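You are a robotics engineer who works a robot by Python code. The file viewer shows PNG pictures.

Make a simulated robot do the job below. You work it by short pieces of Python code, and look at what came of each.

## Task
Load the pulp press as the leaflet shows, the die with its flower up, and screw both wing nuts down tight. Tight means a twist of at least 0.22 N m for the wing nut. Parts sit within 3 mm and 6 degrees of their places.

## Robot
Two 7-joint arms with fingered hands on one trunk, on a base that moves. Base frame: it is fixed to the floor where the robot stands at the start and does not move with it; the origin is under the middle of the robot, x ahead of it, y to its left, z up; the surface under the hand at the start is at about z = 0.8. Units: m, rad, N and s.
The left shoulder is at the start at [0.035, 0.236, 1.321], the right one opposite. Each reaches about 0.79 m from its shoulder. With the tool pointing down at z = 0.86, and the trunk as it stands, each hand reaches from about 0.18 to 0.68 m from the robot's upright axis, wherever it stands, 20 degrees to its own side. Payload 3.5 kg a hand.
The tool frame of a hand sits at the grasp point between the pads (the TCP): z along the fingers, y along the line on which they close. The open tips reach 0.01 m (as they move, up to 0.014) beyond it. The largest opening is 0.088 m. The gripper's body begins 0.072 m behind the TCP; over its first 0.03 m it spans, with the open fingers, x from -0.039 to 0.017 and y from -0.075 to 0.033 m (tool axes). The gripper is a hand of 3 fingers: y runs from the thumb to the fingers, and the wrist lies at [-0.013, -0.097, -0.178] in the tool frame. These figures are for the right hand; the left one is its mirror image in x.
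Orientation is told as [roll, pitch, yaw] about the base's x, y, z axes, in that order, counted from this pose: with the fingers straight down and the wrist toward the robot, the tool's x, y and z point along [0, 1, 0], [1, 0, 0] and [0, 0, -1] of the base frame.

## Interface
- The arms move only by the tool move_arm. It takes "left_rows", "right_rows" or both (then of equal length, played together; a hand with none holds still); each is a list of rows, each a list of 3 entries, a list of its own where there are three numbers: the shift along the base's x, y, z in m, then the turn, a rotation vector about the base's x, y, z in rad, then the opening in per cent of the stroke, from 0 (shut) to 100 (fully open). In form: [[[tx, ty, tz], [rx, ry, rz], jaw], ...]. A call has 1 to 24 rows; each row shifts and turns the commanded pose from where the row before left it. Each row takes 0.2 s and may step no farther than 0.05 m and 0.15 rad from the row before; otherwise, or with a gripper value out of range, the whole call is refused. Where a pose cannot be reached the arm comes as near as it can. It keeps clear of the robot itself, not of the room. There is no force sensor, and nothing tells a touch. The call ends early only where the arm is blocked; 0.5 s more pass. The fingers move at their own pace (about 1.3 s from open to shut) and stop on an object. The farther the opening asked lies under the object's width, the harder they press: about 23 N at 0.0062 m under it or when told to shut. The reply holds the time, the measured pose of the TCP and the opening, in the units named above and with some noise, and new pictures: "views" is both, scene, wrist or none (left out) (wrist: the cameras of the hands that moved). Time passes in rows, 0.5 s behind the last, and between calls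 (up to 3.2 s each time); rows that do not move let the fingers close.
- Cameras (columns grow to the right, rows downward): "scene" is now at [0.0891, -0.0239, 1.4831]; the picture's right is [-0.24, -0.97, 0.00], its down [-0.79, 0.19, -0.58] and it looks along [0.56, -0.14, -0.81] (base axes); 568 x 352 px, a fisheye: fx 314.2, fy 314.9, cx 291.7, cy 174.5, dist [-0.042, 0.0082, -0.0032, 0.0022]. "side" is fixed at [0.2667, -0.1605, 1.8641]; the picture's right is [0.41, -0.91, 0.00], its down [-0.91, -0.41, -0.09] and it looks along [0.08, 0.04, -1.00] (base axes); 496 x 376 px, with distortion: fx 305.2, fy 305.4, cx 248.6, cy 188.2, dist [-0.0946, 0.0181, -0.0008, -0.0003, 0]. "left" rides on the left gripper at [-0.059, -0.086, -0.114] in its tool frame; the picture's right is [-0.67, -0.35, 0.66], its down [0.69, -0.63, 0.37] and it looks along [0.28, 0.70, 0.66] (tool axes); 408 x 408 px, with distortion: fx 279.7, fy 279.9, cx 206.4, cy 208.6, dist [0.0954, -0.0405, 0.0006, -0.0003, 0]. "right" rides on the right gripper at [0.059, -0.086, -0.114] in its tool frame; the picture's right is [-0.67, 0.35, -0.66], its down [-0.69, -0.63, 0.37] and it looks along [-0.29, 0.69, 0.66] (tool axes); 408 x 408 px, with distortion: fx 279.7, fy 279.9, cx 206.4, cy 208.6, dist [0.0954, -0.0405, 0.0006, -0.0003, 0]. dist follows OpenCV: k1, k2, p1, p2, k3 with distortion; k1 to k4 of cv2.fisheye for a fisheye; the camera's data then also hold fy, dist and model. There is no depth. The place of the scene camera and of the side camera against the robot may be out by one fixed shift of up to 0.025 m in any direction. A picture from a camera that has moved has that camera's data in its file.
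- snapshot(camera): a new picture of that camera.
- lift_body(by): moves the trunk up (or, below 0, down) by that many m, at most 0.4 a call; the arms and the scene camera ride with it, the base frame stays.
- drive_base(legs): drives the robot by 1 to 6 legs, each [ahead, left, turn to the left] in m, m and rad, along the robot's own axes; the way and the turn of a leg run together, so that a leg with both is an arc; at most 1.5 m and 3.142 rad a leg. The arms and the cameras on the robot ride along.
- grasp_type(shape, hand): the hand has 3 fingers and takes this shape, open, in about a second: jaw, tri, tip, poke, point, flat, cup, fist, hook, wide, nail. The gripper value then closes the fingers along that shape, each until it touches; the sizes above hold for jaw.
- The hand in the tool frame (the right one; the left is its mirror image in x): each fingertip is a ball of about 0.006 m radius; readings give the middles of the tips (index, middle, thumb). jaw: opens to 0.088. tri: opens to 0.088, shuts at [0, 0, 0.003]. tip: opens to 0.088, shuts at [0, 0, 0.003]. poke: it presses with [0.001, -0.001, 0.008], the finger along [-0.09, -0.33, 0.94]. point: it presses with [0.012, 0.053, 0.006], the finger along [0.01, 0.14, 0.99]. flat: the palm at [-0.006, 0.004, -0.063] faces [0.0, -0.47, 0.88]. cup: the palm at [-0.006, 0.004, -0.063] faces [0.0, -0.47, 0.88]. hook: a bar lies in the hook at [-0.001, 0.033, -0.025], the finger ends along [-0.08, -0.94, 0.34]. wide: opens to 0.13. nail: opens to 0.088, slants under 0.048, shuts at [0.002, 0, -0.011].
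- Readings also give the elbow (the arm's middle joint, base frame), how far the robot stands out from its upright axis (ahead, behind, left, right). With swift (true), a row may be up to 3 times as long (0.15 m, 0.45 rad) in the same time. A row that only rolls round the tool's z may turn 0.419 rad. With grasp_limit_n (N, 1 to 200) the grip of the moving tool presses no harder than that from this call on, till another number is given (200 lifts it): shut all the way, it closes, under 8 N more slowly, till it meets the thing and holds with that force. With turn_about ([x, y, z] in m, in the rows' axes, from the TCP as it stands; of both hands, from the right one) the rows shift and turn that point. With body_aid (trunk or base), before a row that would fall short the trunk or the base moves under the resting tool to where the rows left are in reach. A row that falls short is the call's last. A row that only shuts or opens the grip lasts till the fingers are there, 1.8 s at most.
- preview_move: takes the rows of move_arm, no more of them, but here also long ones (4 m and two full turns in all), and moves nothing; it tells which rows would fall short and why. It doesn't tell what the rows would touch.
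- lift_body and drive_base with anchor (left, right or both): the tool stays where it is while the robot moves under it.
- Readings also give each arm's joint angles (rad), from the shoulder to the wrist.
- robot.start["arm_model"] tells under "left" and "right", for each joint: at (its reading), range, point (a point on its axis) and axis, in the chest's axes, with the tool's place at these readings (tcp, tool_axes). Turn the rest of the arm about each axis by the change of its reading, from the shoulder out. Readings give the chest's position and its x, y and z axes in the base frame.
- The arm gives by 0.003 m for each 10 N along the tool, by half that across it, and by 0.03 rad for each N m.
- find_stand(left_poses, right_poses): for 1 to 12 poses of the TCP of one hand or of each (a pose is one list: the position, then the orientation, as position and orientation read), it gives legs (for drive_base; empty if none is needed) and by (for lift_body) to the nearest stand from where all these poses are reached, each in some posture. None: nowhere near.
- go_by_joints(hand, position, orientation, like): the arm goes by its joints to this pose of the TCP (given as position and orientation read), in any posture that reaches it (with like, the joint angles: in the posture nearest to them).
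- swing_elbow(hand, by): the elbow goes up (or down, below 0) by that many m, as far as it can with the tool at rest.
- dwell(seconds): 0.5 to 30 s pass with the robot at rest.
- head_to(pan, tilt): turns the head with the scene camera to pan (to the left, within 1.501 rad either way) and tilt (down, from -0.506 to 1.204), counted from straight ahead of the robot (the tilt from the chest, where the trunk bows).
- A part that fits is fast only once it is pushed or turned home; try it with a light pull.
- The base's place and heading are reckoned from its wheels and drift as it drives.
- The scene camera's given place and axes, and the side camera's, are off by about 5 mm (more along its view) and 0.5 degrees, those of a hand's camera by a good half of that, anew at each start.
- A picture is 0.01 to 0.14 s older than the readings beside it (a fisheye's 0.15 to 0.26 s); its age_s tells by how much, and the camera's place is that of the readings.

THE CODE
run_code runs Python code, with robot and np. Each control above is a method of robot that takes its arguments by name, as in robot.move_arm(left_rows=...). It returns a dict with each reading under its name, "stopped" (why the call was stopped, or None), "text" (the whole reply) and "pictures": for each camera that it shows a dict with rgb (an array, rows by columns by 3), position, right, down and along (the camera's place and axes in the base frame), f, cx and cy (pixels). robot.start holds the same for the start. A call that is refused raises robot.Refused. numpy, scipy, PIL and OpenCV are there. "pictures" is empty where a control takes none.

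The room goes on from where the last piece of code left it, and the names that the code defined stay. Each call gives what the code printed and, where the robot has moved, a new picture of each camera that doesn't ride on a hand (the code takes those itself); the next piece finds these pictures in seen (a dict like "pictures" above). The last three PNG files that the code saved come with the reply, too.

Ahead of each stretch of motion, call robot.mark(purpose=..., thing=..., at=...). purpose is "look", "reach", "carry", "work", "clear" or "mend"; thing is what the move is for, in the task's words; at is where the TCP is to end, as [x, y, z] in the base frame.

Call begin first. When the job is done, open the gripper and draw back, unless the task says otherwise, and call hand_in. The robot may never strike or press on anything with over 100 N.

Request:
begin()

```text
The code runs in /workdir/runs/start0.
clock: 0.0
left_position: [0.5589, -0.058, 1.1161]
left_orientation: [0.002, 0.001, 0.003]
left_grip_width: 0.0876
left_shape: jaw
left_fingertips: [[-0.0057, 0.049, 0.0021], [0.0091, 0.051, 0.003], [-0.0002, -0.0504, 0.0011]]
left_joint angles: [1.367, 0.251, -1.033, 1.265, 1.236, -1.782, 1.737]
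left_elbow: [0.3287, 0.2113, 1.2581]
right_position: [0.4221, -0.3688, 1.1297]
right_orientation: [0.003, 0.004, 0.0]
right_grip_width: 0.0875
right_shape: jaw
right_fingertips: [[0.0055, 0.0494, 0.0024], [-0.0088, 0.0504, 0.0029], [0.0001, -0.0494, 0.0017]]
right_joint angles: [0.253, 1.281, -0.049, 2.135, 1.522, -1.611, 1.122]
right_elbow: [0.0914, -0.5249, 1.229]
trunk travel left (down, up): [-0.38, 0.075]
robot x, y, heading: [-0.0004, -0.0004, 0.002]
stands out: [0.622, 0.23, 0.301, 0.601]
chest position: [-0.0223, -0.002, 1.305]
chest axes: [[0.9998, 0.0, -0.0185], [0.0, 1.0, 0.0017], [0.0185, -0.0017, 0.9998]]
head pan, tilt: [-0.239, 0.934]
at 0 s; pictures: scene, side
```

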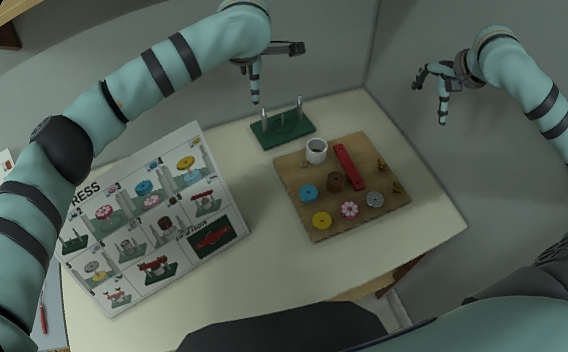

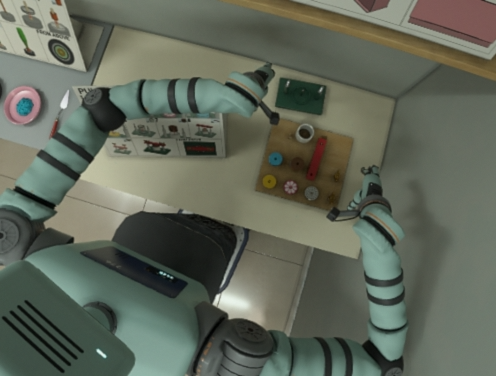

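```python
import numpy as np, cv2
from PIL import Image
print(robot.start.keys())
P=robot.start['pictures']
for k,v in P.items():
    print(k,{a:(b if a!='rgb' else b.shape) for a,b in v.items()})
def save(name,rgb,box=None,s=3):
    im=Image.fromarray(rgb)
    if box: im=im.crop(box)
    im=im.resize((int(im.width*s),int(im.height*s)),Image.LANCZOS)
    im.save(name)
save('a.png',P['scene']['rgb'],(50,110,260,330),5)
sl=robot.snapshot(camera='left'); sr=robot.snapshot(camera='right')
print(sl.keys())
save('b.png',sl['pictures']['left']['rgb'],None,2)
save('c.png',sr['pictures']['right']['rgb'],None,2)
print(robot.start['arm_model'])
```

```text
dict_keys(['stopped', 'text', 'clock', 'left_position', 'left_orientation', 'left_grip_width', 'left_shape', 'left_fingertips', 'left_joint angles', 'left_elbow', 'right_position', 'right_orientation', 'right_grip_width', 'right_shape', 'right_fingertips', 'right_joint angles', 'right_elbow', 'trunk travel left (down, up)', 'robot x, y, heading', 'stands out', 'chest position', 'chest axes', 'head pan, tilt', 'pictures', 'arm_model'])
scene {'position': array([ 0.0891, -0.0239,  1.4831]), 'right': array([-0.2365, -0.9716,  0.0027]), 'down': array([-0.7921,  0.1911, -0.5797]), 'along': array([ 0.5627, -0.1392, -0.8149]), 'f': 314.2, 'cx': 291.7, 'cy': 174.5, 'fy': 314.9, 'dist': array([-0.042 ,  0.0082, -0.0032,  0.0022]), 'model': 'fisheye', 'age_s': 0.194, 'rgb': (352, 568, 3)}
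right {'position': array([ 0.3354, -0.3107,  1.2442]), 'right': array([ 0.3505, -0.6711,  0.6533]), 'down': array([-0.6304, -0.6849, -0.3654]), 'along': array([ 0.6927, -0.2838, -0.6631]), 'f': 279.7, 'cx': 206.4, 'cy': 208.6, 'fy': 279.9, 'dist': array([ 0.0954, -0.0405,  0.0006, -0.0003,  0.    ]), 'model': 'radial', 'age_s': 0.035, 'rgb': (408, 408, 3)}
left {'position': array([ 0.472 , -0.1165,  1.2296]), 'right': array([-0.348 , -0.6702, -0.6554]), 'down': array([-0.6312,  0.6845, -0.3648]), 'along': array([ 0.6931,  0.2868, -0.6613]), 'f': 279.7, 'cx': 206.4, 'cy': 208.6, 'fy': 279.9, 'dist': array([ 0.0954, -0.0405,  0.0006, -0.0003,  0.    ]), 'model': 'radial', 'age_s': 0.036, 'rgb': (408, 408, 3)}
side {'position': array([ 0.2667, -0.1605,  1.8641]), 'right': array([ 0.4145, -0.9101,  0.    ]), 'down': array([-0.9063, -0.4128, -0.0903]), 'along': array([ 0.0822,  0.0374, -0.9959]), 'f': 305.2, 'cx': 248.6, 'cy': 188.2, 'fy': 305.4, 'dist': array([-0.0946,  0.0181, -0.0008, -0.0003,  0.    ]), 'model': 'radial', 'age_s': 0.039, 'rgb': (376, 496, 3)}
dict_keys(['stopped', 'text', 'taken', 'pictures'])
{'left': {'at': [1.36659, 0.25168, -1.03323, 1.26449, 1.23499, -1.78285, 1.73678], 'range': [[-1.15192, 2.96706], [-0.40143, 2.56563], [-2.56563, 2.56563], [0.03491, 2.51327], [-2.86234, 2.86234], [-2.86234, 2.86234], [-3.00197, 3.00197]], 'point': [[0.0371, 0.1752, 0.0009], [0.0566, 0.2379, 0.016], [0.145, 0.2391, -0.0026], [0.3531, 0.2139, -0.0392], [0.4119, 0.1385, -0.032], [0.4809, -0.0405, -0.0005], [0.5148, -0.0406, -0.0438]], 'axis': [[0.0006, -0.9558, -0.2939], [0.2007, -0.2878, 0.9364], [-0.9785, -0.0133, 0.2056], [-0.1963, -0.2431, -0.9499], [-0.3547, 0.9208, -0.1623], [-0.9808, 0.1417, -0.134], [-0.6173, 0.0012, 0.7868]], 'slides': [False, False, False, False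, False, False, False], 'tcp': [0.5812, -0.0535, -0.1764], 'tool_axes': [[-0.001, 1.0, -0.0023], [0.9998, 0.0011, 0.0195], [0.0195, -0.0023, -0.9998]]}, 'right': {'at': [0.25255, 1.2816, -0.04957, 2.13524, 1.52193, -1.61024, 1.12277], 'range': [[-1.15192, 2.96706], [-0.40143, 2.56563], [-2.56563, 2.56563], [0.03491, 2.51327], [-2.86234, 2.86234], [-2.86234, 2.86234], [-3.00197, 3.00197]], 'point': [[0.0371, -0.1708, 0.0015], [0.0421, -0.238, 0.0022], [0.0547, -0.3242, -0.0219], [0.1123, -0.5226, -0.0725], [0.1994, -0.491, -0.0479], [0.3454, -0.3773, 0.0117], [0.3793, -0.3774, -0.0316]], 'axis': [[-0.0007, -0.9548, 0.2971], [-0.9678, -0.0742, -0.2407], [0.1394, -0.9537, -0.2665], [-0.1616, -0.2874, 0.9441], [0.7509, 0.585, 0.3066], [0.9226, -0.3755, 0.0884], [0.6167, -0.002, -0.7872]], 'slides': [False, False, False, False, False, False, False], 'tcp': [0.4456, -0.3651, -0.1643], 'tool_axes': [[0.0006, 1.0, -0.0021], [0.9998, -0.0005, 0.0188], [0.0188, -0.0021, -0.9998]]}}
at 0 s; pictures: a.png, b.png, c.png
```

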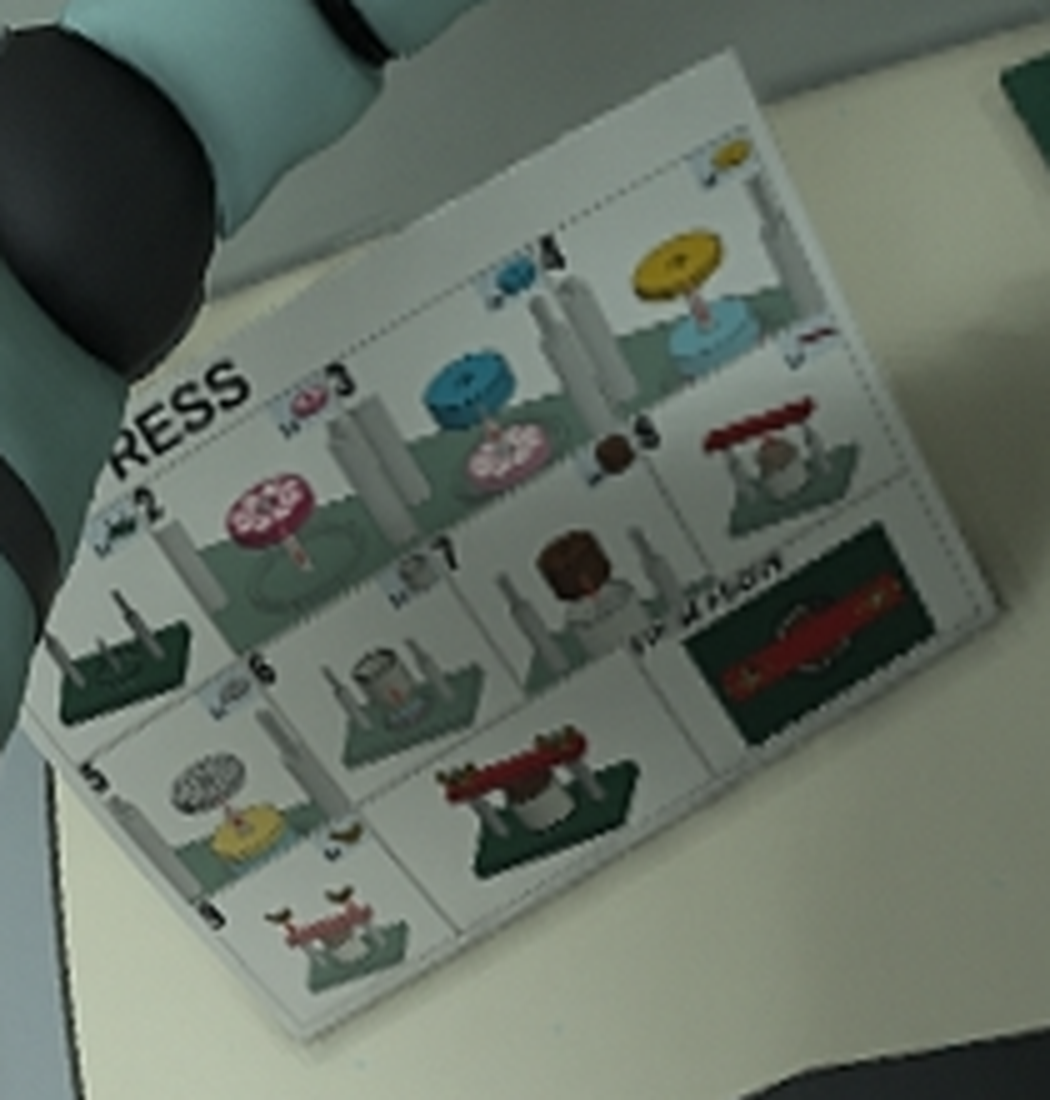

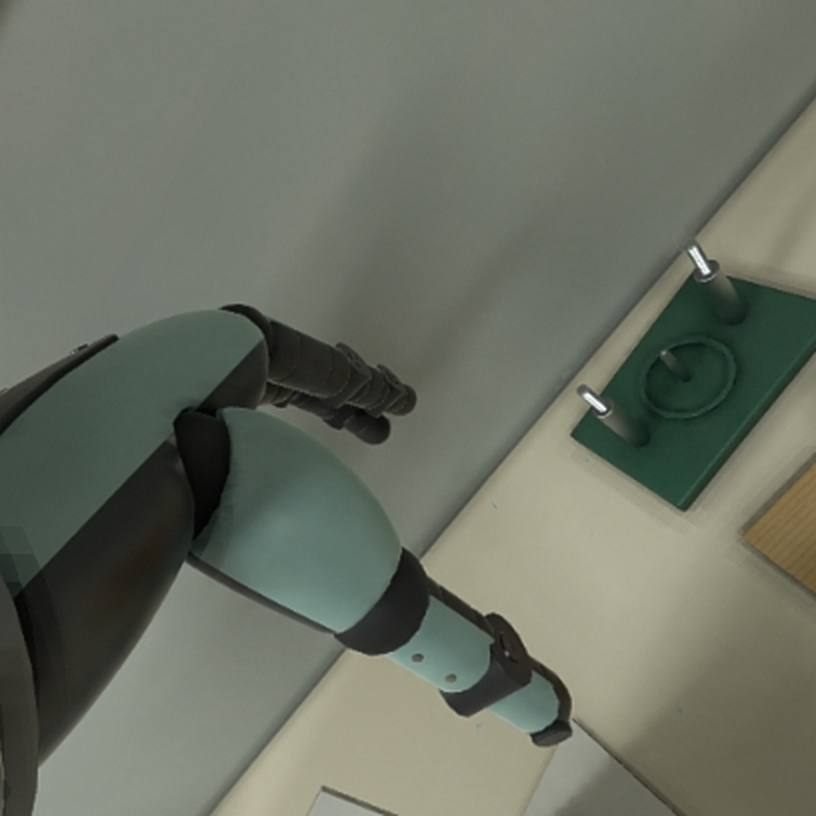

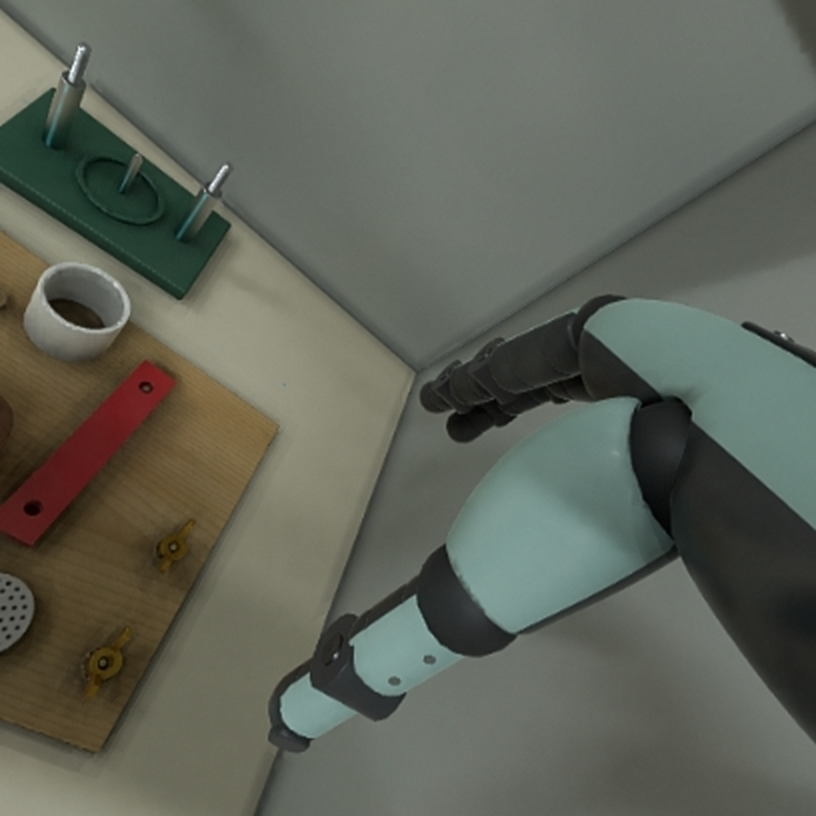

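```python
def snap(cam,n=1):
    ps=[robot.snapshot(camera=cam)['pictures'][cam] for i in range(n)]
    p=dict(ps[-1])
    if n>1:
        p['rgb']=np.clip(np.mean([q['rgb'].astype(float) for q in ps],0)+0.5,0,255).astype(np.uint8)
        for k in ['position','right','down','along']:
            p[k]=np.mean([q[k] for q in ps],0)
    return p
S0=snap('scene',6); D0=snap('side',6); L0=snap('left',4); R0=snap('right',4)
def crop(name,p,box,s=6,grid=10,gain=1.0):
    rgb=p['rgb'] if isinstance(p,dict) else p
    x0,y0,x1,y1=[int(b) for b in box]
    x0=max(x0,0);y0=max(y0,0);x1=min(x1,rgb.shape[1]);y1=min(y1,rgb.shape[0])
    c=np.clip(rgb[y0:y1,x0:x1].astype(float)*gain,0,255).astype(np.uint8)
    im=cv2.resize(c,None,fx=s,fy=s,interpolation=cv2.INTER_CUBIC)
    if grid:
        for x in range((x0+grid-1)//grid*grid,x1,grid):
            X=int((x-x0+0.5)*s); cv2.line(im,(X,0),(X,8),(255,255,0),1); cv2.putText(im,str(x),(X-12,20),cv2.FONT_HERSHEY_SIMPLEX,0.38,(255,255,0),1)
        for y in range((y0+grid-1)//grid*grid,y1,grid):
            Y=int((y-y0+0.5)*s); cv2.line(im,(0,Y),(8,Y),(255,255,0),1); cv2.putText(im,str(y),(10,Y+4),cv2.FONT_HERSHEY_SIMPLEX,0.38,(255,255,0),1)
    Image.fromarray(im).save(name)
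    return im
crop('a.png',S0,(240,85,420,250),6,gain=1.4)
crop('b.png',D0,(245,65,365,215),7,gain=1.4)
crop('c.png',S0,(55,150,180,325),7,gain=1.5)
```

```text
at 0 s; pictures: a.png, b.png, c.png
```

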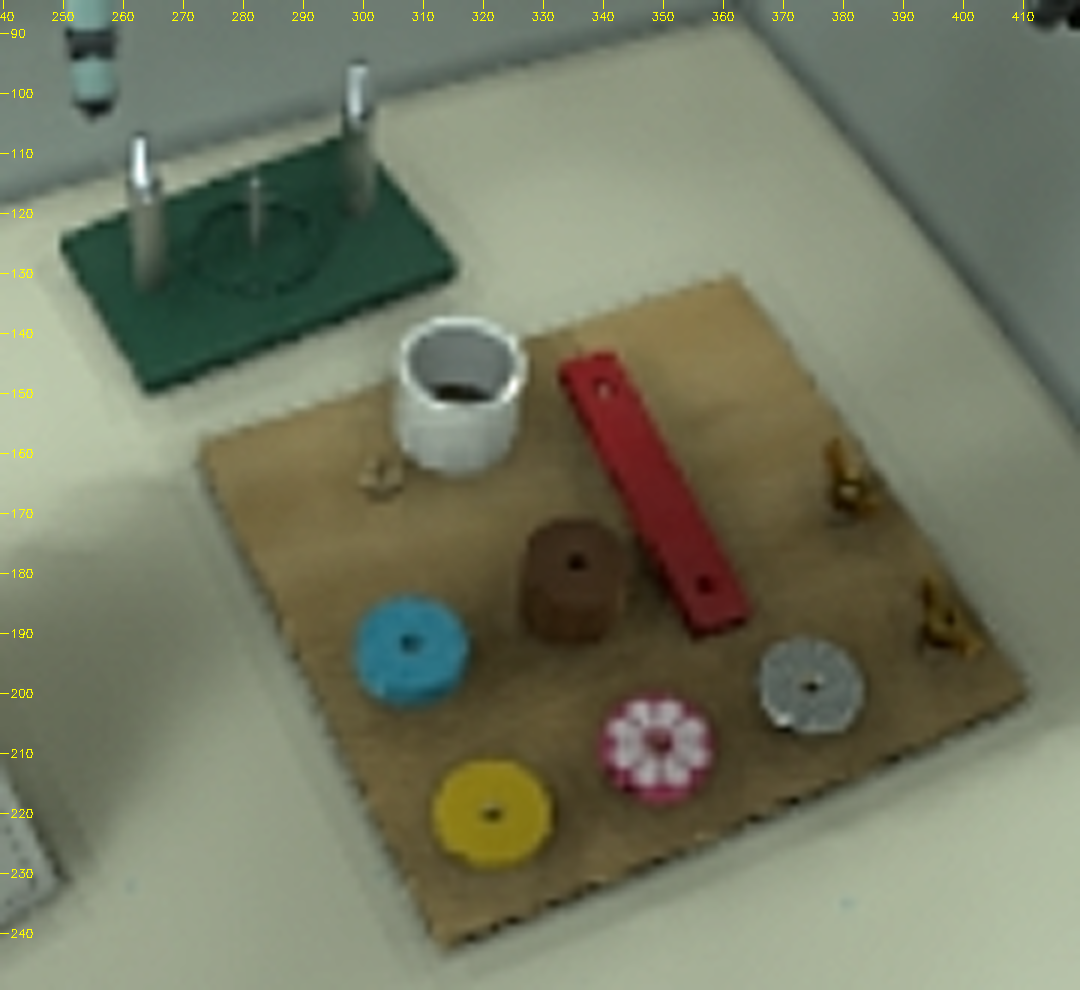

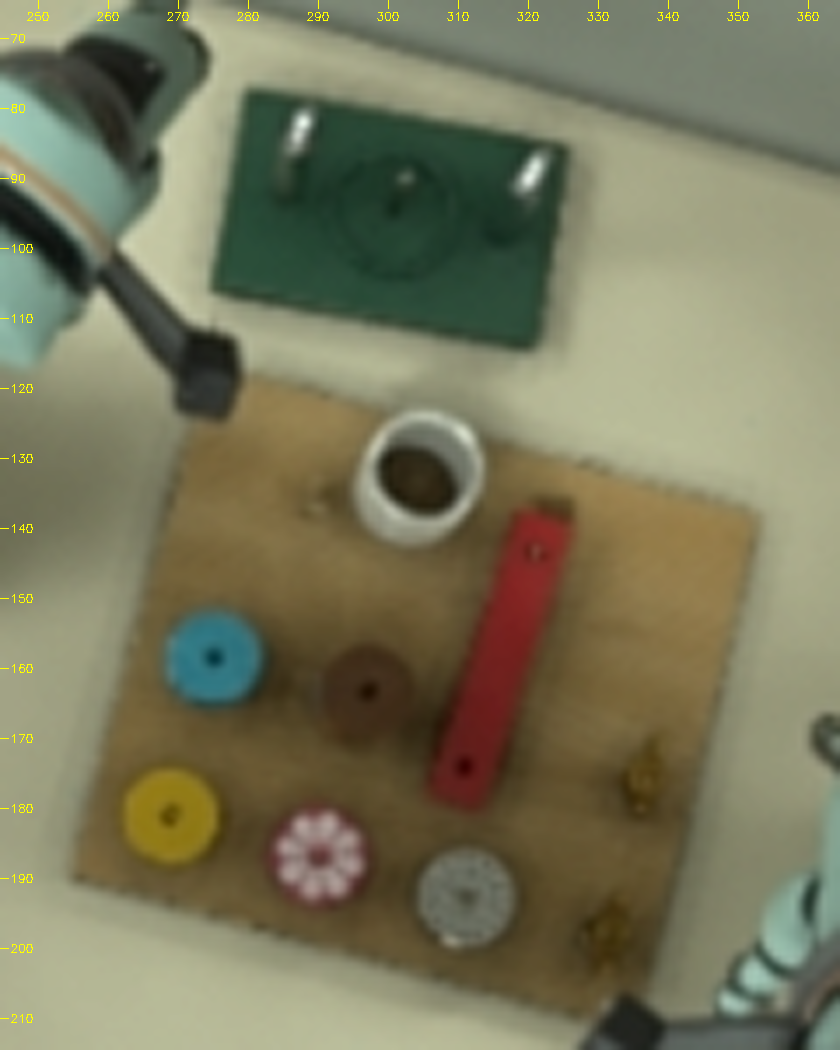

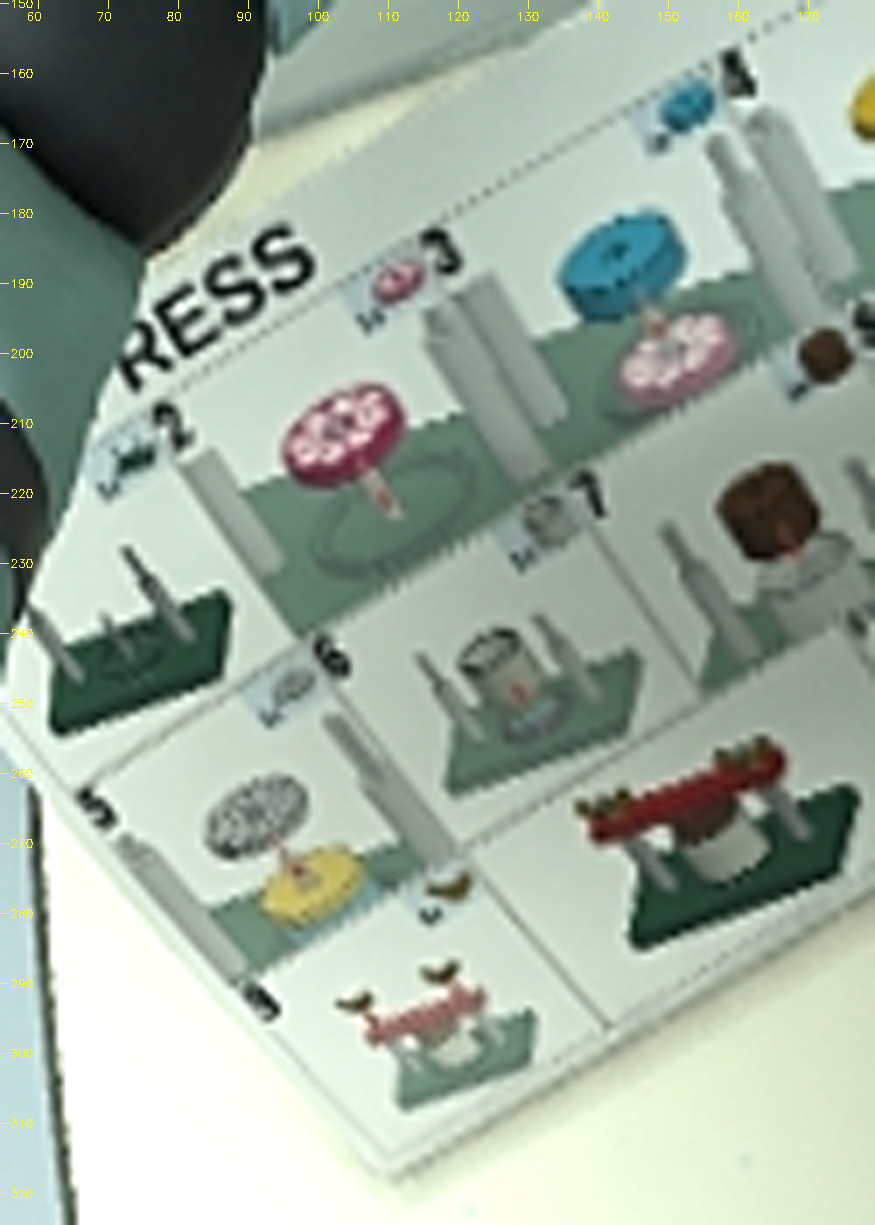

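```python
def Kof(p): return np.array([[p['f'],0,p['cx']],[0,p.get('fy',p['f']),p['cy']],[0,0,1.]])
def Rof(p):
    R=np.array([p['right'],p['down'],p['along']],float).T
    U,_,V=np.linalg.svd(R); return U@V
def ray(p,uv):
    uv=np.array(uv,float).reshape(-1,1,2)
    if p['model']=='fisheye':
        n=cv2.fisheye.undistortPoints(uv,Kof(p),np.array(p['dist'],float))
    else:
        n=cv2.undistortPointsIter(uv,Kof(p),np.array(p['dist'],float),None,None,(3,50,1e-9))
    n=n.reshape(-1,2); d=np.c_[n,np.ones(len(n))]@Rof(p).T
    d/=np.linalg.norm(d,axis=1)[:,None]
    return d if len(d)>1 else d[0]
def proj(p,X):
    X=np.array(X,float); one=X.ndim==1
    c=(X.reshape(-1,3)-p['position'])@Rof(p)
    x=c[:,0]/c[:,2]; y=c[:,1]/c[:,2]; r2=x*x+y*y; k=p['dist']
    if p['model']=='fisheye':
        r=np.sqrt(r2)+1e-12; th=np.arctan(r); t2=th*th
        s=th*(1+k[0]*t2+k[1]*t2**2+k[2]*t2**3+k[3]*t2**4)/r
        xd=x*s; yd=y*s
    else:
        s=1+k[0]*r2+k[1]*r2**2+k[4]*r2**3
        xd=x*s+2*k[2]*x*y+k[3]*(r2+2*x*x); yd=y*s+k[2]*(r2+2*y*y)+2*k[3]*x*y
    o=np.c_[p['f']*xd+p['cx'],p['fy']*yd+p['cy']]
    return o[0] if one else o
def onz(p,uv,z):
    d=ray(p,uv); 
    if d.ndim==1: return p['position']+d*(z-p['position'][2])/d[2]
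    return p['position']+d*((z-p['position'][2])/d[:,2])[:,None]
def tri(obs):
    A=np.zeros((3,3));b=np.zeros(3)
    for p,uv in obs:
        d=ray(p,uv);M=np.eye(3)-np.outer(d,d);A+=M;b+=M@p['position']
    X=np.linalg.solve(A,b)
    return X,[np.round(proj(p,X)-np.array(uv),1) for p,uv in obs]
np.set_printoptions(precision=4,suppress=True,linewidth=160)
crop('a.png',R0,(0,10,150,190),6)
crop('b.png',R0,(0,170,150,385),5,gain=1.3)
crop('c.png',L0,(275,105,408,265),7)
```

```text
at 0 s; pictures: a.png, b.png, c.png
```

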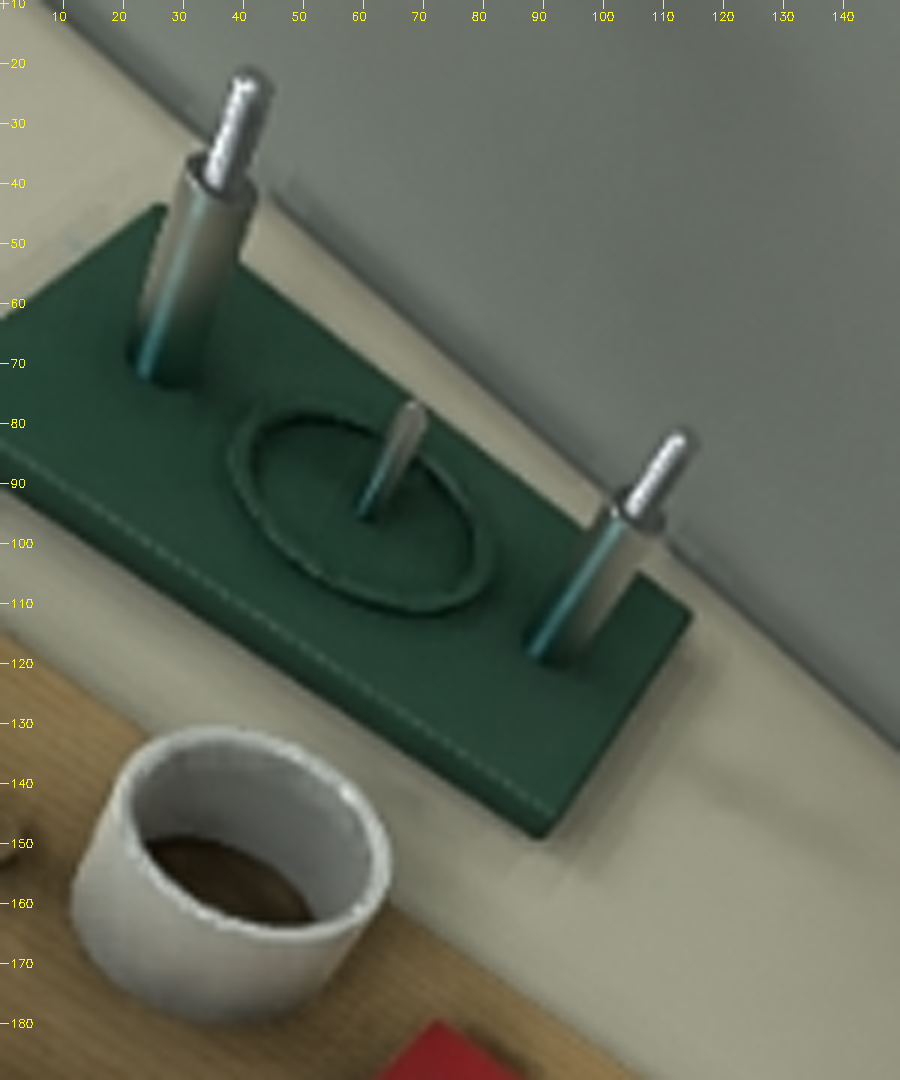

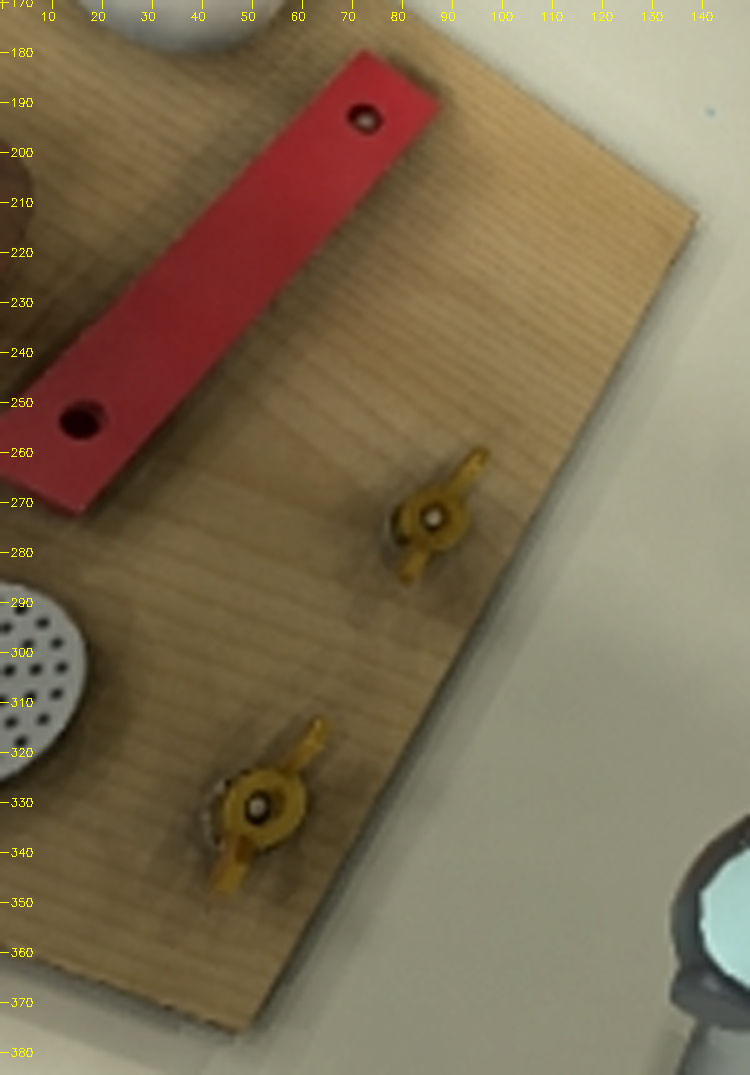

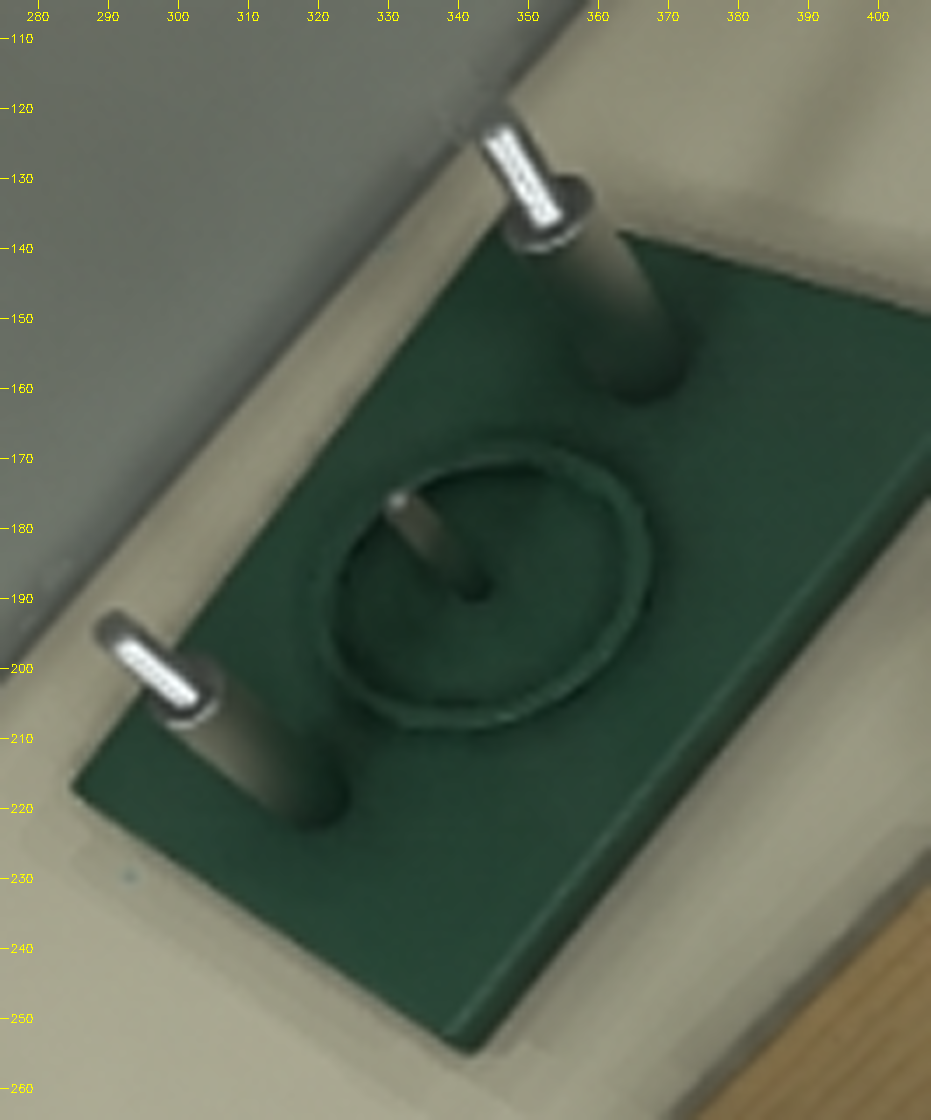

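```python
F={
'Atop':dict(R=(40.8,22.5),L=(290.5,194.2),S=(262.8,107.5),D=(288.1,79.9)),
'Ash':dict(R=(36.5,39.5),L=(301.4,203.4)),
'Abase':dict(R=(26.2,70.3),L=(319.4,218.4)),
'Ptop':dict(R=(68.3,77.8),L=(331.4,176.2),S=(282.2,114.5),D=(302.5,89.8)),
'Pbase':dict(R=(60.7,95),L=(342.4,188.1)),
'Btop':dict(R=(113,82.8),L=(345.2,121.6),S=(299.2,95.5),D=(321.9,86.2)),
'Bsh':dict(R=(105.7,94.8),L=(352.8,134.9)),
'Bbase':dict(R=(91.7,117.5),L=(366.6,156.2)),
'cFL':dict(R=(26.2,43.3),L=(284.8,216.9),S=(249.5,124.2),D=(279.8,77.4)),
'cNL':dict(L=(339.1,252.6),S=(264.2,148.7),D=(274.9,105.9)),
'cNR':dict(R=(90.8,145.7),S=(315.7,128.2),D=(321.4,114.5)),
'cFR':dict(R=(114.8,112),D=(325.9,85.4)),
'barF':dict(R=(72.4,193.2),S=(340.1,148.8),D=(320.9,143.3)),
'barN':dict(R=(16,253.5),S=(357,181.7),D=(311,174)),
'nut1':dict(R=(86.3,273.2),S=(381,166),D=(336.3,175.5)),
'nut2':dict(R=(51.5,331),S=(397.5,187.5),D=(331.3,197.5)),
'bFR':dict(R=(139,212.5),S=(362,130.5),D=(353,137.8)),
'bNR':dict(R=(49.5,375.5),S=(410.8,199.5)),
'bNL':dict(S=(313.5,242),D=(254.8,190)),
'die':dict(S=(349.3,208),D=(290.3,187)),
'blue':dict(S=(307.8,191.5),D=(275.1,158.3)),
'yel':dict(S=(321.5,220),D=(269,181)),
'sieve':dict(S=(374.9,198.7),D=(311.2,192.7)),
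'plun':dict(S=(335.6,178.2),D=(297.2,163.3)),
'sleeve':dict(R=(42,148.5),S=(316.7,144.6),D=(305,131.2)),
}
C=dict(R=R0,L=L0,S=S0,D=D0)
for k,o in F.items():
    s=k
    if 'R' in o and 'L' in o:
        X,e=tri([(C[c],o[c]) for c in 'RL']); s+=f' RL {X} {e}'
    if 'S' in o and 'D' in o:
        X,e=tri([(C[c],o[c]) for c in 'SD']); s+=f' SD {X} {e}'
    X,e=tri([(C[c],o[c]) for c in o]); s+=f' all {X}'
    print(s)
```

```text
Atop RL [ 0.6989 -0.0967  0.9211] [array([ 1.3, -0.1]), array([0.4, 1.2])] SD [ 0.726  -0.0968  0.9044] [array([-0.9, -0.2]), array([0.5, 0.5])] all [ 0.713  -0.0949  0.913 ]
Ash RL [ 0.699  -0.0974  0.8908] [array([ 0.4, -0. ]), array([0.1, 0.4])] all [ 0.699  -0.0974  0.8908]
Abase RL [ 0.7014 -0.097   0.8243] [array([ 1.1, -0.1]), array([0.3, 1. ])] all [ 0.7014 -0.097   0.8243]
Ptop RL [ 0.7144 -0.1498  0.8675] [array([ 1.1, -0.2]), array([0.4, 1.1])] SD [ 0.7384 -0.153   0.8532] [array([-0.8, -0.2]), array([0.5, 0.5])] all [ 0.7264 -0.1503  0.8608]
Pbase RL [ 0.7151 -0.1508  0.8244] [array([ 1.1, -0.2]), array([0.3, 1.1])] all [ 0.7151 -0.1508  0.8244]
Btop RL [ 0.7275 -0.2036  0.9179] [array([ 0.9, -0.3]), array([0.4, 1.1])] SD [ 0.755  -0.2072  0.9013] [array([-0.8, -0.2]), array([0.5, 0.6])] all [ 0.7438 -0.2046  0.908 ]
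Bsh RL [ 0.7283 -0.2037  0.887 ] [array([ 0.5, -0.2]), array([0.2, 0.7])] all [ 0.7283 -0.2037  0.887 ]
Bbase RL [ 0.7302 -0.2051  0.8227] [array([ 1.1, -0.3]), array([0.4, 1.3])] all [ 0.7302 -0.2051  0.8227]
cFL RL [ 0.7444 -0.0588  0.8244] [array([ 1. , -0.1]), array([0.2, 0.9])] SD [ 0.7699 -0.0578  0.8055] [array([-0.5, -0.1]), array([0.3, 0.3])] all [ 0.757  -0.0566  0.8158]
cNL SD [ 0.6637 -0.0845  0.804 ] [array([-0.3, -0.1]), array([0.2, 0.2])] all [ 0.6553 -0.0842  0.8125]
cNR SD [ 0.7045 -0.2491  0.8062] [array([-0.1, -0. ]), array([0. , 0.1])] all [ 0.6959 -0.2446  0.8127]
cFR all [ 0.8163 -0.217   0.7944]
barF SD [ 0.6008 -0.2876  0.8206] [array([-0.4, -0.1]), array([0.2, 0.3])] all [ 0.5934 -0.284   0.825 ]
barN SD [ 0.4884 -0.2984  0.8147] [array([-0.1, -0. ]), array([0., 0.])] all [ 0.4783 -0.2939  0.8266]
nut1 SD [ 0.5196 -0.3816  0.8174] [array([-0.3, -0.1]), array([0.1, 0.2])] all [ 0.5123 -0.378   0.8221]
nut2 SD [ 0.4402 -0.3947  0.8235] [array([-0.5, -0.2]), array([0.2, 0.4])] all [ 0.4294 -0.3873  0.8391]
bFR SD [ 0.678  -0.3907  0.7924] [array([-0.6, -0.2]), array([0.3, 0.5])] all [ 0.675  -0.3885  0.7899]
bNR all [ 0.3866 -0.4122  0.8369]
bNL SD [ 0.3571 -0.1431  0.8068] [array([-0.1, -0. ]), array([0., 0.])] all [ 0.3571 -0.1431  0.8068]
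die SD [ 0.416  -0.2502  0.8209] [array([-0., -0.]), array([0., 0.])] all [ 0.416  -0.2502  0.8209]
blue SD [ 0.4844 -0.1624  0.8249] [array([-0.3, -0.1]), array([0.1, 0.2])] all [ 0.4844 -0.1624  0.8249]
yel SD [ 0.4051 -0.1755  0.8141] [array([-0.2, -0.1]), array([0.1, 0.1])] all [ 0.4051 -0.1755  0.8141]
sieve SD [ 0.4283 -0.3256  0.8146] [array([-0.3, -0.1]), array([0.1, 0.2])] all [ 0.4283 -0.3256  0.8146]
plun SD [ 0.497  -0.2379  0.8394] [array([-0.2, -0.1]), array([0.1, 0.1])] all [ 0.497  -0.2379  0.8394]
sleeve SD [ 0.6072 -0.2186  0.8494] [array([-0.7, -0.2]), array([0.3, 0.5])] all [ 0.599  -0.2153  0.8549]
at 0 s; pictures: none, as the robot has not moved
```

```python
from scipy.optimize import least_squares
from scipy.spatial.transform import Rotation as Rot
def adj(p,dt,dr):
    q=dict(p); R=Rot.from_rotvec(dr).as_matrix()@Rof(p)
    q['position']=np.array(p['position'])+dt; q['right'],q['down'],q['along']=R[:,0],R[:,1],R[:,2]; return q
names=[k for k in F if k not in('nut1','nut2')]
X0=np.array([tri([(C[c],F[k][c]) for c in F[k]])[0] for k in names])
def unpack(v):
    sh=v[:3]; cams={}
    for i,c in enumerate('RLSD'):
        dt=v[3+6*i:6+6*i]; dr=v[6+6*i:9+6*i]
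        cams[c]=adj(C[c],dt+(sh if c in 'SD' else 0),dr)
    return cams,v[27:].reshape(-1,3)
def res(v):
    cams,X=unpack(v); r=[]
    for k,x in zip(names,X):
        for c,uv in F[k].items(): r+=list((proj(cams[c],x)-uv)/0.5)
    r+=list(v[:3]/0.014)
    for i,c in enumerate('RLSD'):
        f=1 if c in 'SD' else 0.55
        r+=list(v[3+6*i:6+6*i]/(0.004*f))+list(v[6+6*i:9+6*i]/(0.006*f))
    I={k:x for k,x in zip(names,X)}
    for a,b in [('Atop','Abase'),('Ash','Abase'),('Btop','Bbase'),('Bsh','Bbase'),('Ptop','Pbase')]: r+=list((I[a]-I[b])[:2]/0.0005)
    for a,b in [('Atop','Btop'),('Ash','Bsh'),('Abase','Bbase'),('Abase','Pbase'),('cFL','Pbase'),('cNL','Pbase'),('cNR','Pbase'),('cFR','Pbase'),('barF','barN'),('bFR','bNR'),('bNL','bNR')]: r.append((I[a]-I[b])[2]/0.0007)
    return np.array(r)
o=least_squares(res,np.r_[np.zeros(27),X0.ravel()],loss='soft_l1')
cams0,X=unpack(o.x); print(o.cost,o.x[:3]); print(o.x[3:27].reshape(4,6))
W={k:x for k,x in zip(names,X)}
for k in W: print(k,W[k])
crop('a.png',D0,(60,0,440,330),3,grid=20,gain=1.3)
# top-down rectified
def ortho(p,z,x0,x1,y0,y1,res=0.001):
    xs=np.arange(x1,x0,-res); ys=np.arange(y1,y0,-res)
    XX,YY=np.meshgrid(xs,ys,indexing='ij')
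    uv=proj(p,np.c_[XX.ravel(),YY.ravel(),np.full(XX.size,z)]).reshape(XX.shape+(2,)).astype(np.float32)
    return cv2.remap(p['rgb'],uv[...,0],uv[...,1],cv2.INTER_CUBIC)
def orthosave(name,p,z,x0,x1,y0,y1,res=0.001,step=0.1,gain=1.0):
    im=np.clip(ortho(p,z,x0,x1,y0,y1,res)*gain,0,255).astype(np.uint8)
    for x in np.arange(np.ceil(x0/step)*step,x1,step):
        r=int(round((x1-x)/res)); cv2.line(im,(0,r),(14,r),(255,255,0),1); cv2.putText(im,f'{x:.3f}',(16,r+4),0,0.4,(255,255,0))
        for y in np.arange(np.ceil(y0/step)*step,y1,step):
            c=int(round((y1-y)/res)); cv2.circle(im,(c,r),1,(255,255,0),-1)
    for y in np.arange(np.ceil(y0/step)*step,y1,step):
        c=int(round((y1-y)/res)); cv2.line(im,(c,0),(c,14),(255,255,0),1); cv2.putText(im,f'{y:.3f}',(c-20,26),0,0.4,(255,255,0))
    Image.fromarray(im).save(name); return im
_=orthosave('b.png',cams0['S'],0.81,0.1,0.95,-0.65,0.6,0.0012,gain=1.3)
```

```text
20.341713758657015 [-0.0155  0.0021  0.0007]
[[ 0.0015 -0.0016 -0.0012 -0.0005  0.0001  0.0002]
 [-0.0011  0.0015  0.0012  0.0017  0.0016  0.0002]
 [-0.0018  0.001   0.0033  0.0013 -0.0032 -0.0001]
 [ 0.0008 -0.0008 -0.0031  0.003   0.0008 -0.0059]]
Atop [ 0.7057 -0.0945  0.9131]
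Ash [ 0.7057 -0.095   0.8817]
Abase [ 0.7058 -0.095   0.8173]
Ptop [ 0.7195 -0.1494  0.861 ]
Pbase [ 0.7196 -0.1497  0.8172]
Btop [ 0.7327 -0.204   0.9126]
Bsh [ 0.7328 -0.204   0.8816]
Bbase [ 0.7329 -0.2043  0.8176]
cFL [ 0.7497 -0.0563  0.817 ]
cNL [ 0.6454 -0.0816  0.8171]
cNR [ 0.683  -0.2429  0.8174]
cFR [ 0.7888 -0.2192  0.8171]
barF [ 0.583  -0.2828  0.8268]
barN [ 0.4691 -0.2936  0.8266]
bFR [ 0.6525 -0.3822  0.8095]
bNR [ 0.3883 -0.4239  0.8096]
bNL [ 0.3421 -0.1395  0.8096]
die [ 0.3987 -0.2452  0.8292]
blue [ 0.4671 -0.1585  0.8326]
yel [ 0.3884 -0.1714  0.8212]
sieve [ 0.4101 -0.3198  0.8242]
plun [ 0.4789 -0.2334  0.8481]
sleeve [ 0.5881 -0.215   0.857 ]
at 0 s; pictures: a.png, b.png
```

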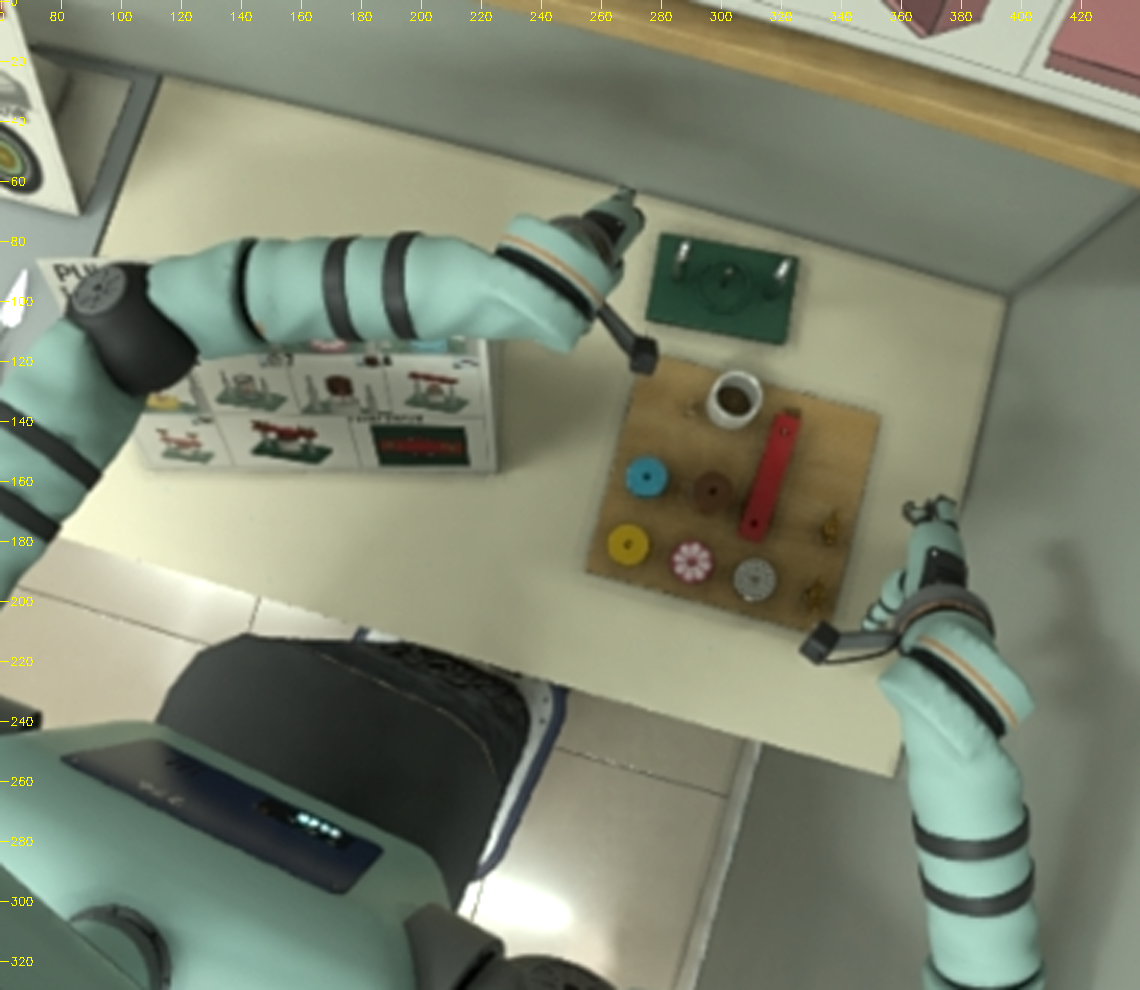

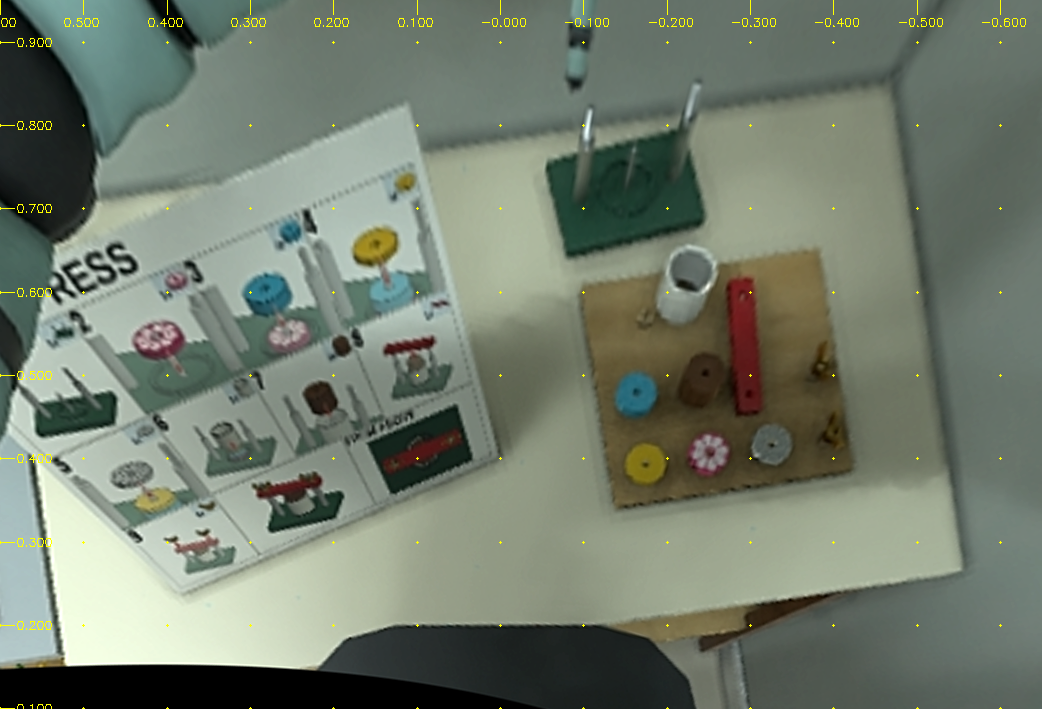

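```python
D=cams0['D'];S=cams0['S']
print('floor line',onz(D,[(312,249),(291,328),(306,249)],0.0))
print('table corners',onz(D,[(395,99),(357.5,258),(113.5,25),(81,179)],0.805))
print('wall corner up', tri([(D,(395,99)),(S,(363.5,87))]))
print('table corner', tri([(D,(357.5,258)),(S,(467,226))]))
print('leaflet', tri([(D,(224.5,156.5)),(S,(250,231))]), tri([(D,(108,155)),(S,(111,318))]))
yaw=0.245
poses=[[0.72,-0.15,0.825,0,0,yaw],[0.72,-0.15,0.96,0,0,yaw],[0.40,-0.245,0.825,0,0,yaw],[0.43,-0.39,0.825,0,0,0],[0.733,-0.204,0.91,0,0,yaw],[0.706,-0.095,0.91,0,0,yaw]]
for kw in [dict(right_poses=poses),dict(left_poses=poses)]:
    try:
        r=robot.find_stand(**kw); print(r['text'])
    except Exception as e: print(e)
crop('a.png',S0,(180,200,568,352),3,grid=20,gain=1.5)
```

```text
floor line [[ 0.2242 -0.5867  0.    ]
 [-0.2604 -0.662   0.    ]
 [ 0.2094 -0.5532  0.    ]]
table corners [[ 0.8588 -0.4737  0.805 ]
 [ 0.2714 -0.5602  0.805 ]
 [ 0.6995  0.6126  0.805 ]
 [ 0.1224  0.4461  0.805 ]]
wall corner up (array([ 0.8598, -0.4755,  0.8022]), [array([0.2, 0.2]), array([-0.3, -0.1])])
table corner (array([ 0.2709, -0.5642,  0.7956]), [array([0.1, 0.2]), array([-0.2, -0.1])])
leaflet (array([0.4036, 0.0022, 0.8151]), [array([0.5, 0.5]), array([-1. , -0.2])]) (array([0.2419, 0.3974, 0.7885]), [array([1. , 0.2]), array([-1.3,  0.2])])
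legs: [[0.0, 0.075, 0.0], [0.0, 0.0, 0.524]]
by: -0.2
legs: [[0.0, -0.15, 0.0], [0.0, 0.0, -0.524]]
by: -0.3
at 0 s; pictures: scene, side, a.png
```

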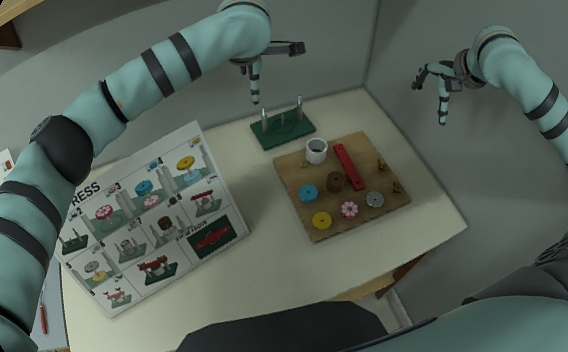

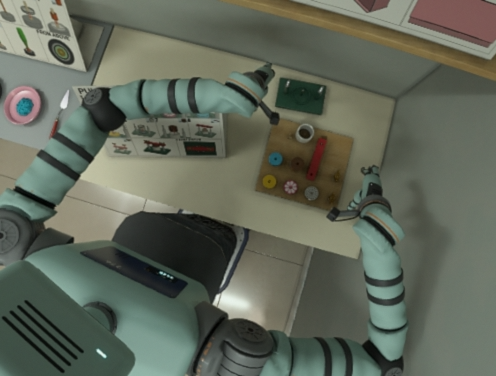

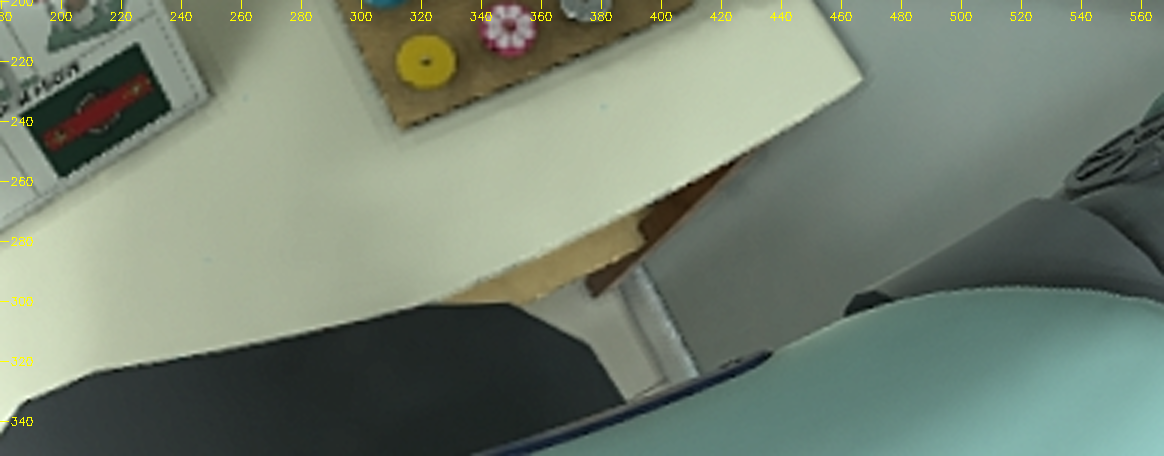

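```python
crop('a.png',D0,(100,190,270,330),6,grid=10,gain=2.5)
crop('b.png',S0,(160,280,410,352),4,grid=20,gain=2.5)
AM=robot.start['arm_model']
def fk(hand,q):
    m=AM[hand]; R=np.eye(3); t=np.zeros(3); pts=[]
    for i in range(7):
        p=np.array(m['point'][i]); a=np.array(m['axis'][i]); a=a/np.linalg.norm(a)
        pts.append(R@p+t)
        Ri=Rot.from_rotvec(a*(q[i]-m['at'][i])).as_matrix()
        t=t+R@(p-Ri@p); R=R@Ri
    return R@np.array(m['tcp'])+t, R@np.array(m['tool_axes']).T, np.array(pts)
for h in ['left','right']:
    p,R,pts=fk(h,AM[h]['at'])
    print(np.linalg.norm(np.diff(np.r_[pts,[p]],axis=0),axis=1))
def rowsto(r,hand,pos,yaw=0):
    return [[list(np.array(pos)-r[hand+'_position']),[0,0,yaw],60]]
for pos in [(0.72,-0.15,0.825),(0.66,-0.15,0.825),(0.62,-0.15,0.825)]:
    print(robot.preview_move(right_rows=rowsto(robot.start,'right',pos,0.245))['text'])
```

```text
[0.0674 0.0903 0.2128 0.0959 0.1944 0.055  0.1489]
[0.0674 0.0904 0.2127 0.0959 0.1944 0.055  0.1488]
right hand would fall short: row 1 (row 1: the arm is stretched; short by 0.097 m and 0.035 rad; the last pose is in reach with the trunk moved by -0.25 m; with body_aid the robot looks for a place from which the rows are in reach)
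right fingertips at the last pose, as now bent (base frame): [[0.766, -0.132, 0.825], [0.77, -0.146, 0.824], [0.671, -0.161, 0.826]]
right hand would fall short: row 1 (row 1: the arm is stretched; short by 0.038 m and 0.017 rad; the last pose is in reach with the trunk moved by -0.15 m; with body_aid the robot looks for a place from which the rows are in reach)
right fingertips at the last pose, as now bent (base frame): [[0.706, -0.132, 0.825], [0.71, -0.146, 0.824], [0.611, -0.161, 0.826]]
every row is in reach
right fingertips at the last pose, as now bent (base frame): [[0.666, -0.132, 0.825], [0.67, -0.146, 0.824], [0.571, -0.161, 0.826]]
at 0 s; pictures: scene, side, a.png, b.png
```

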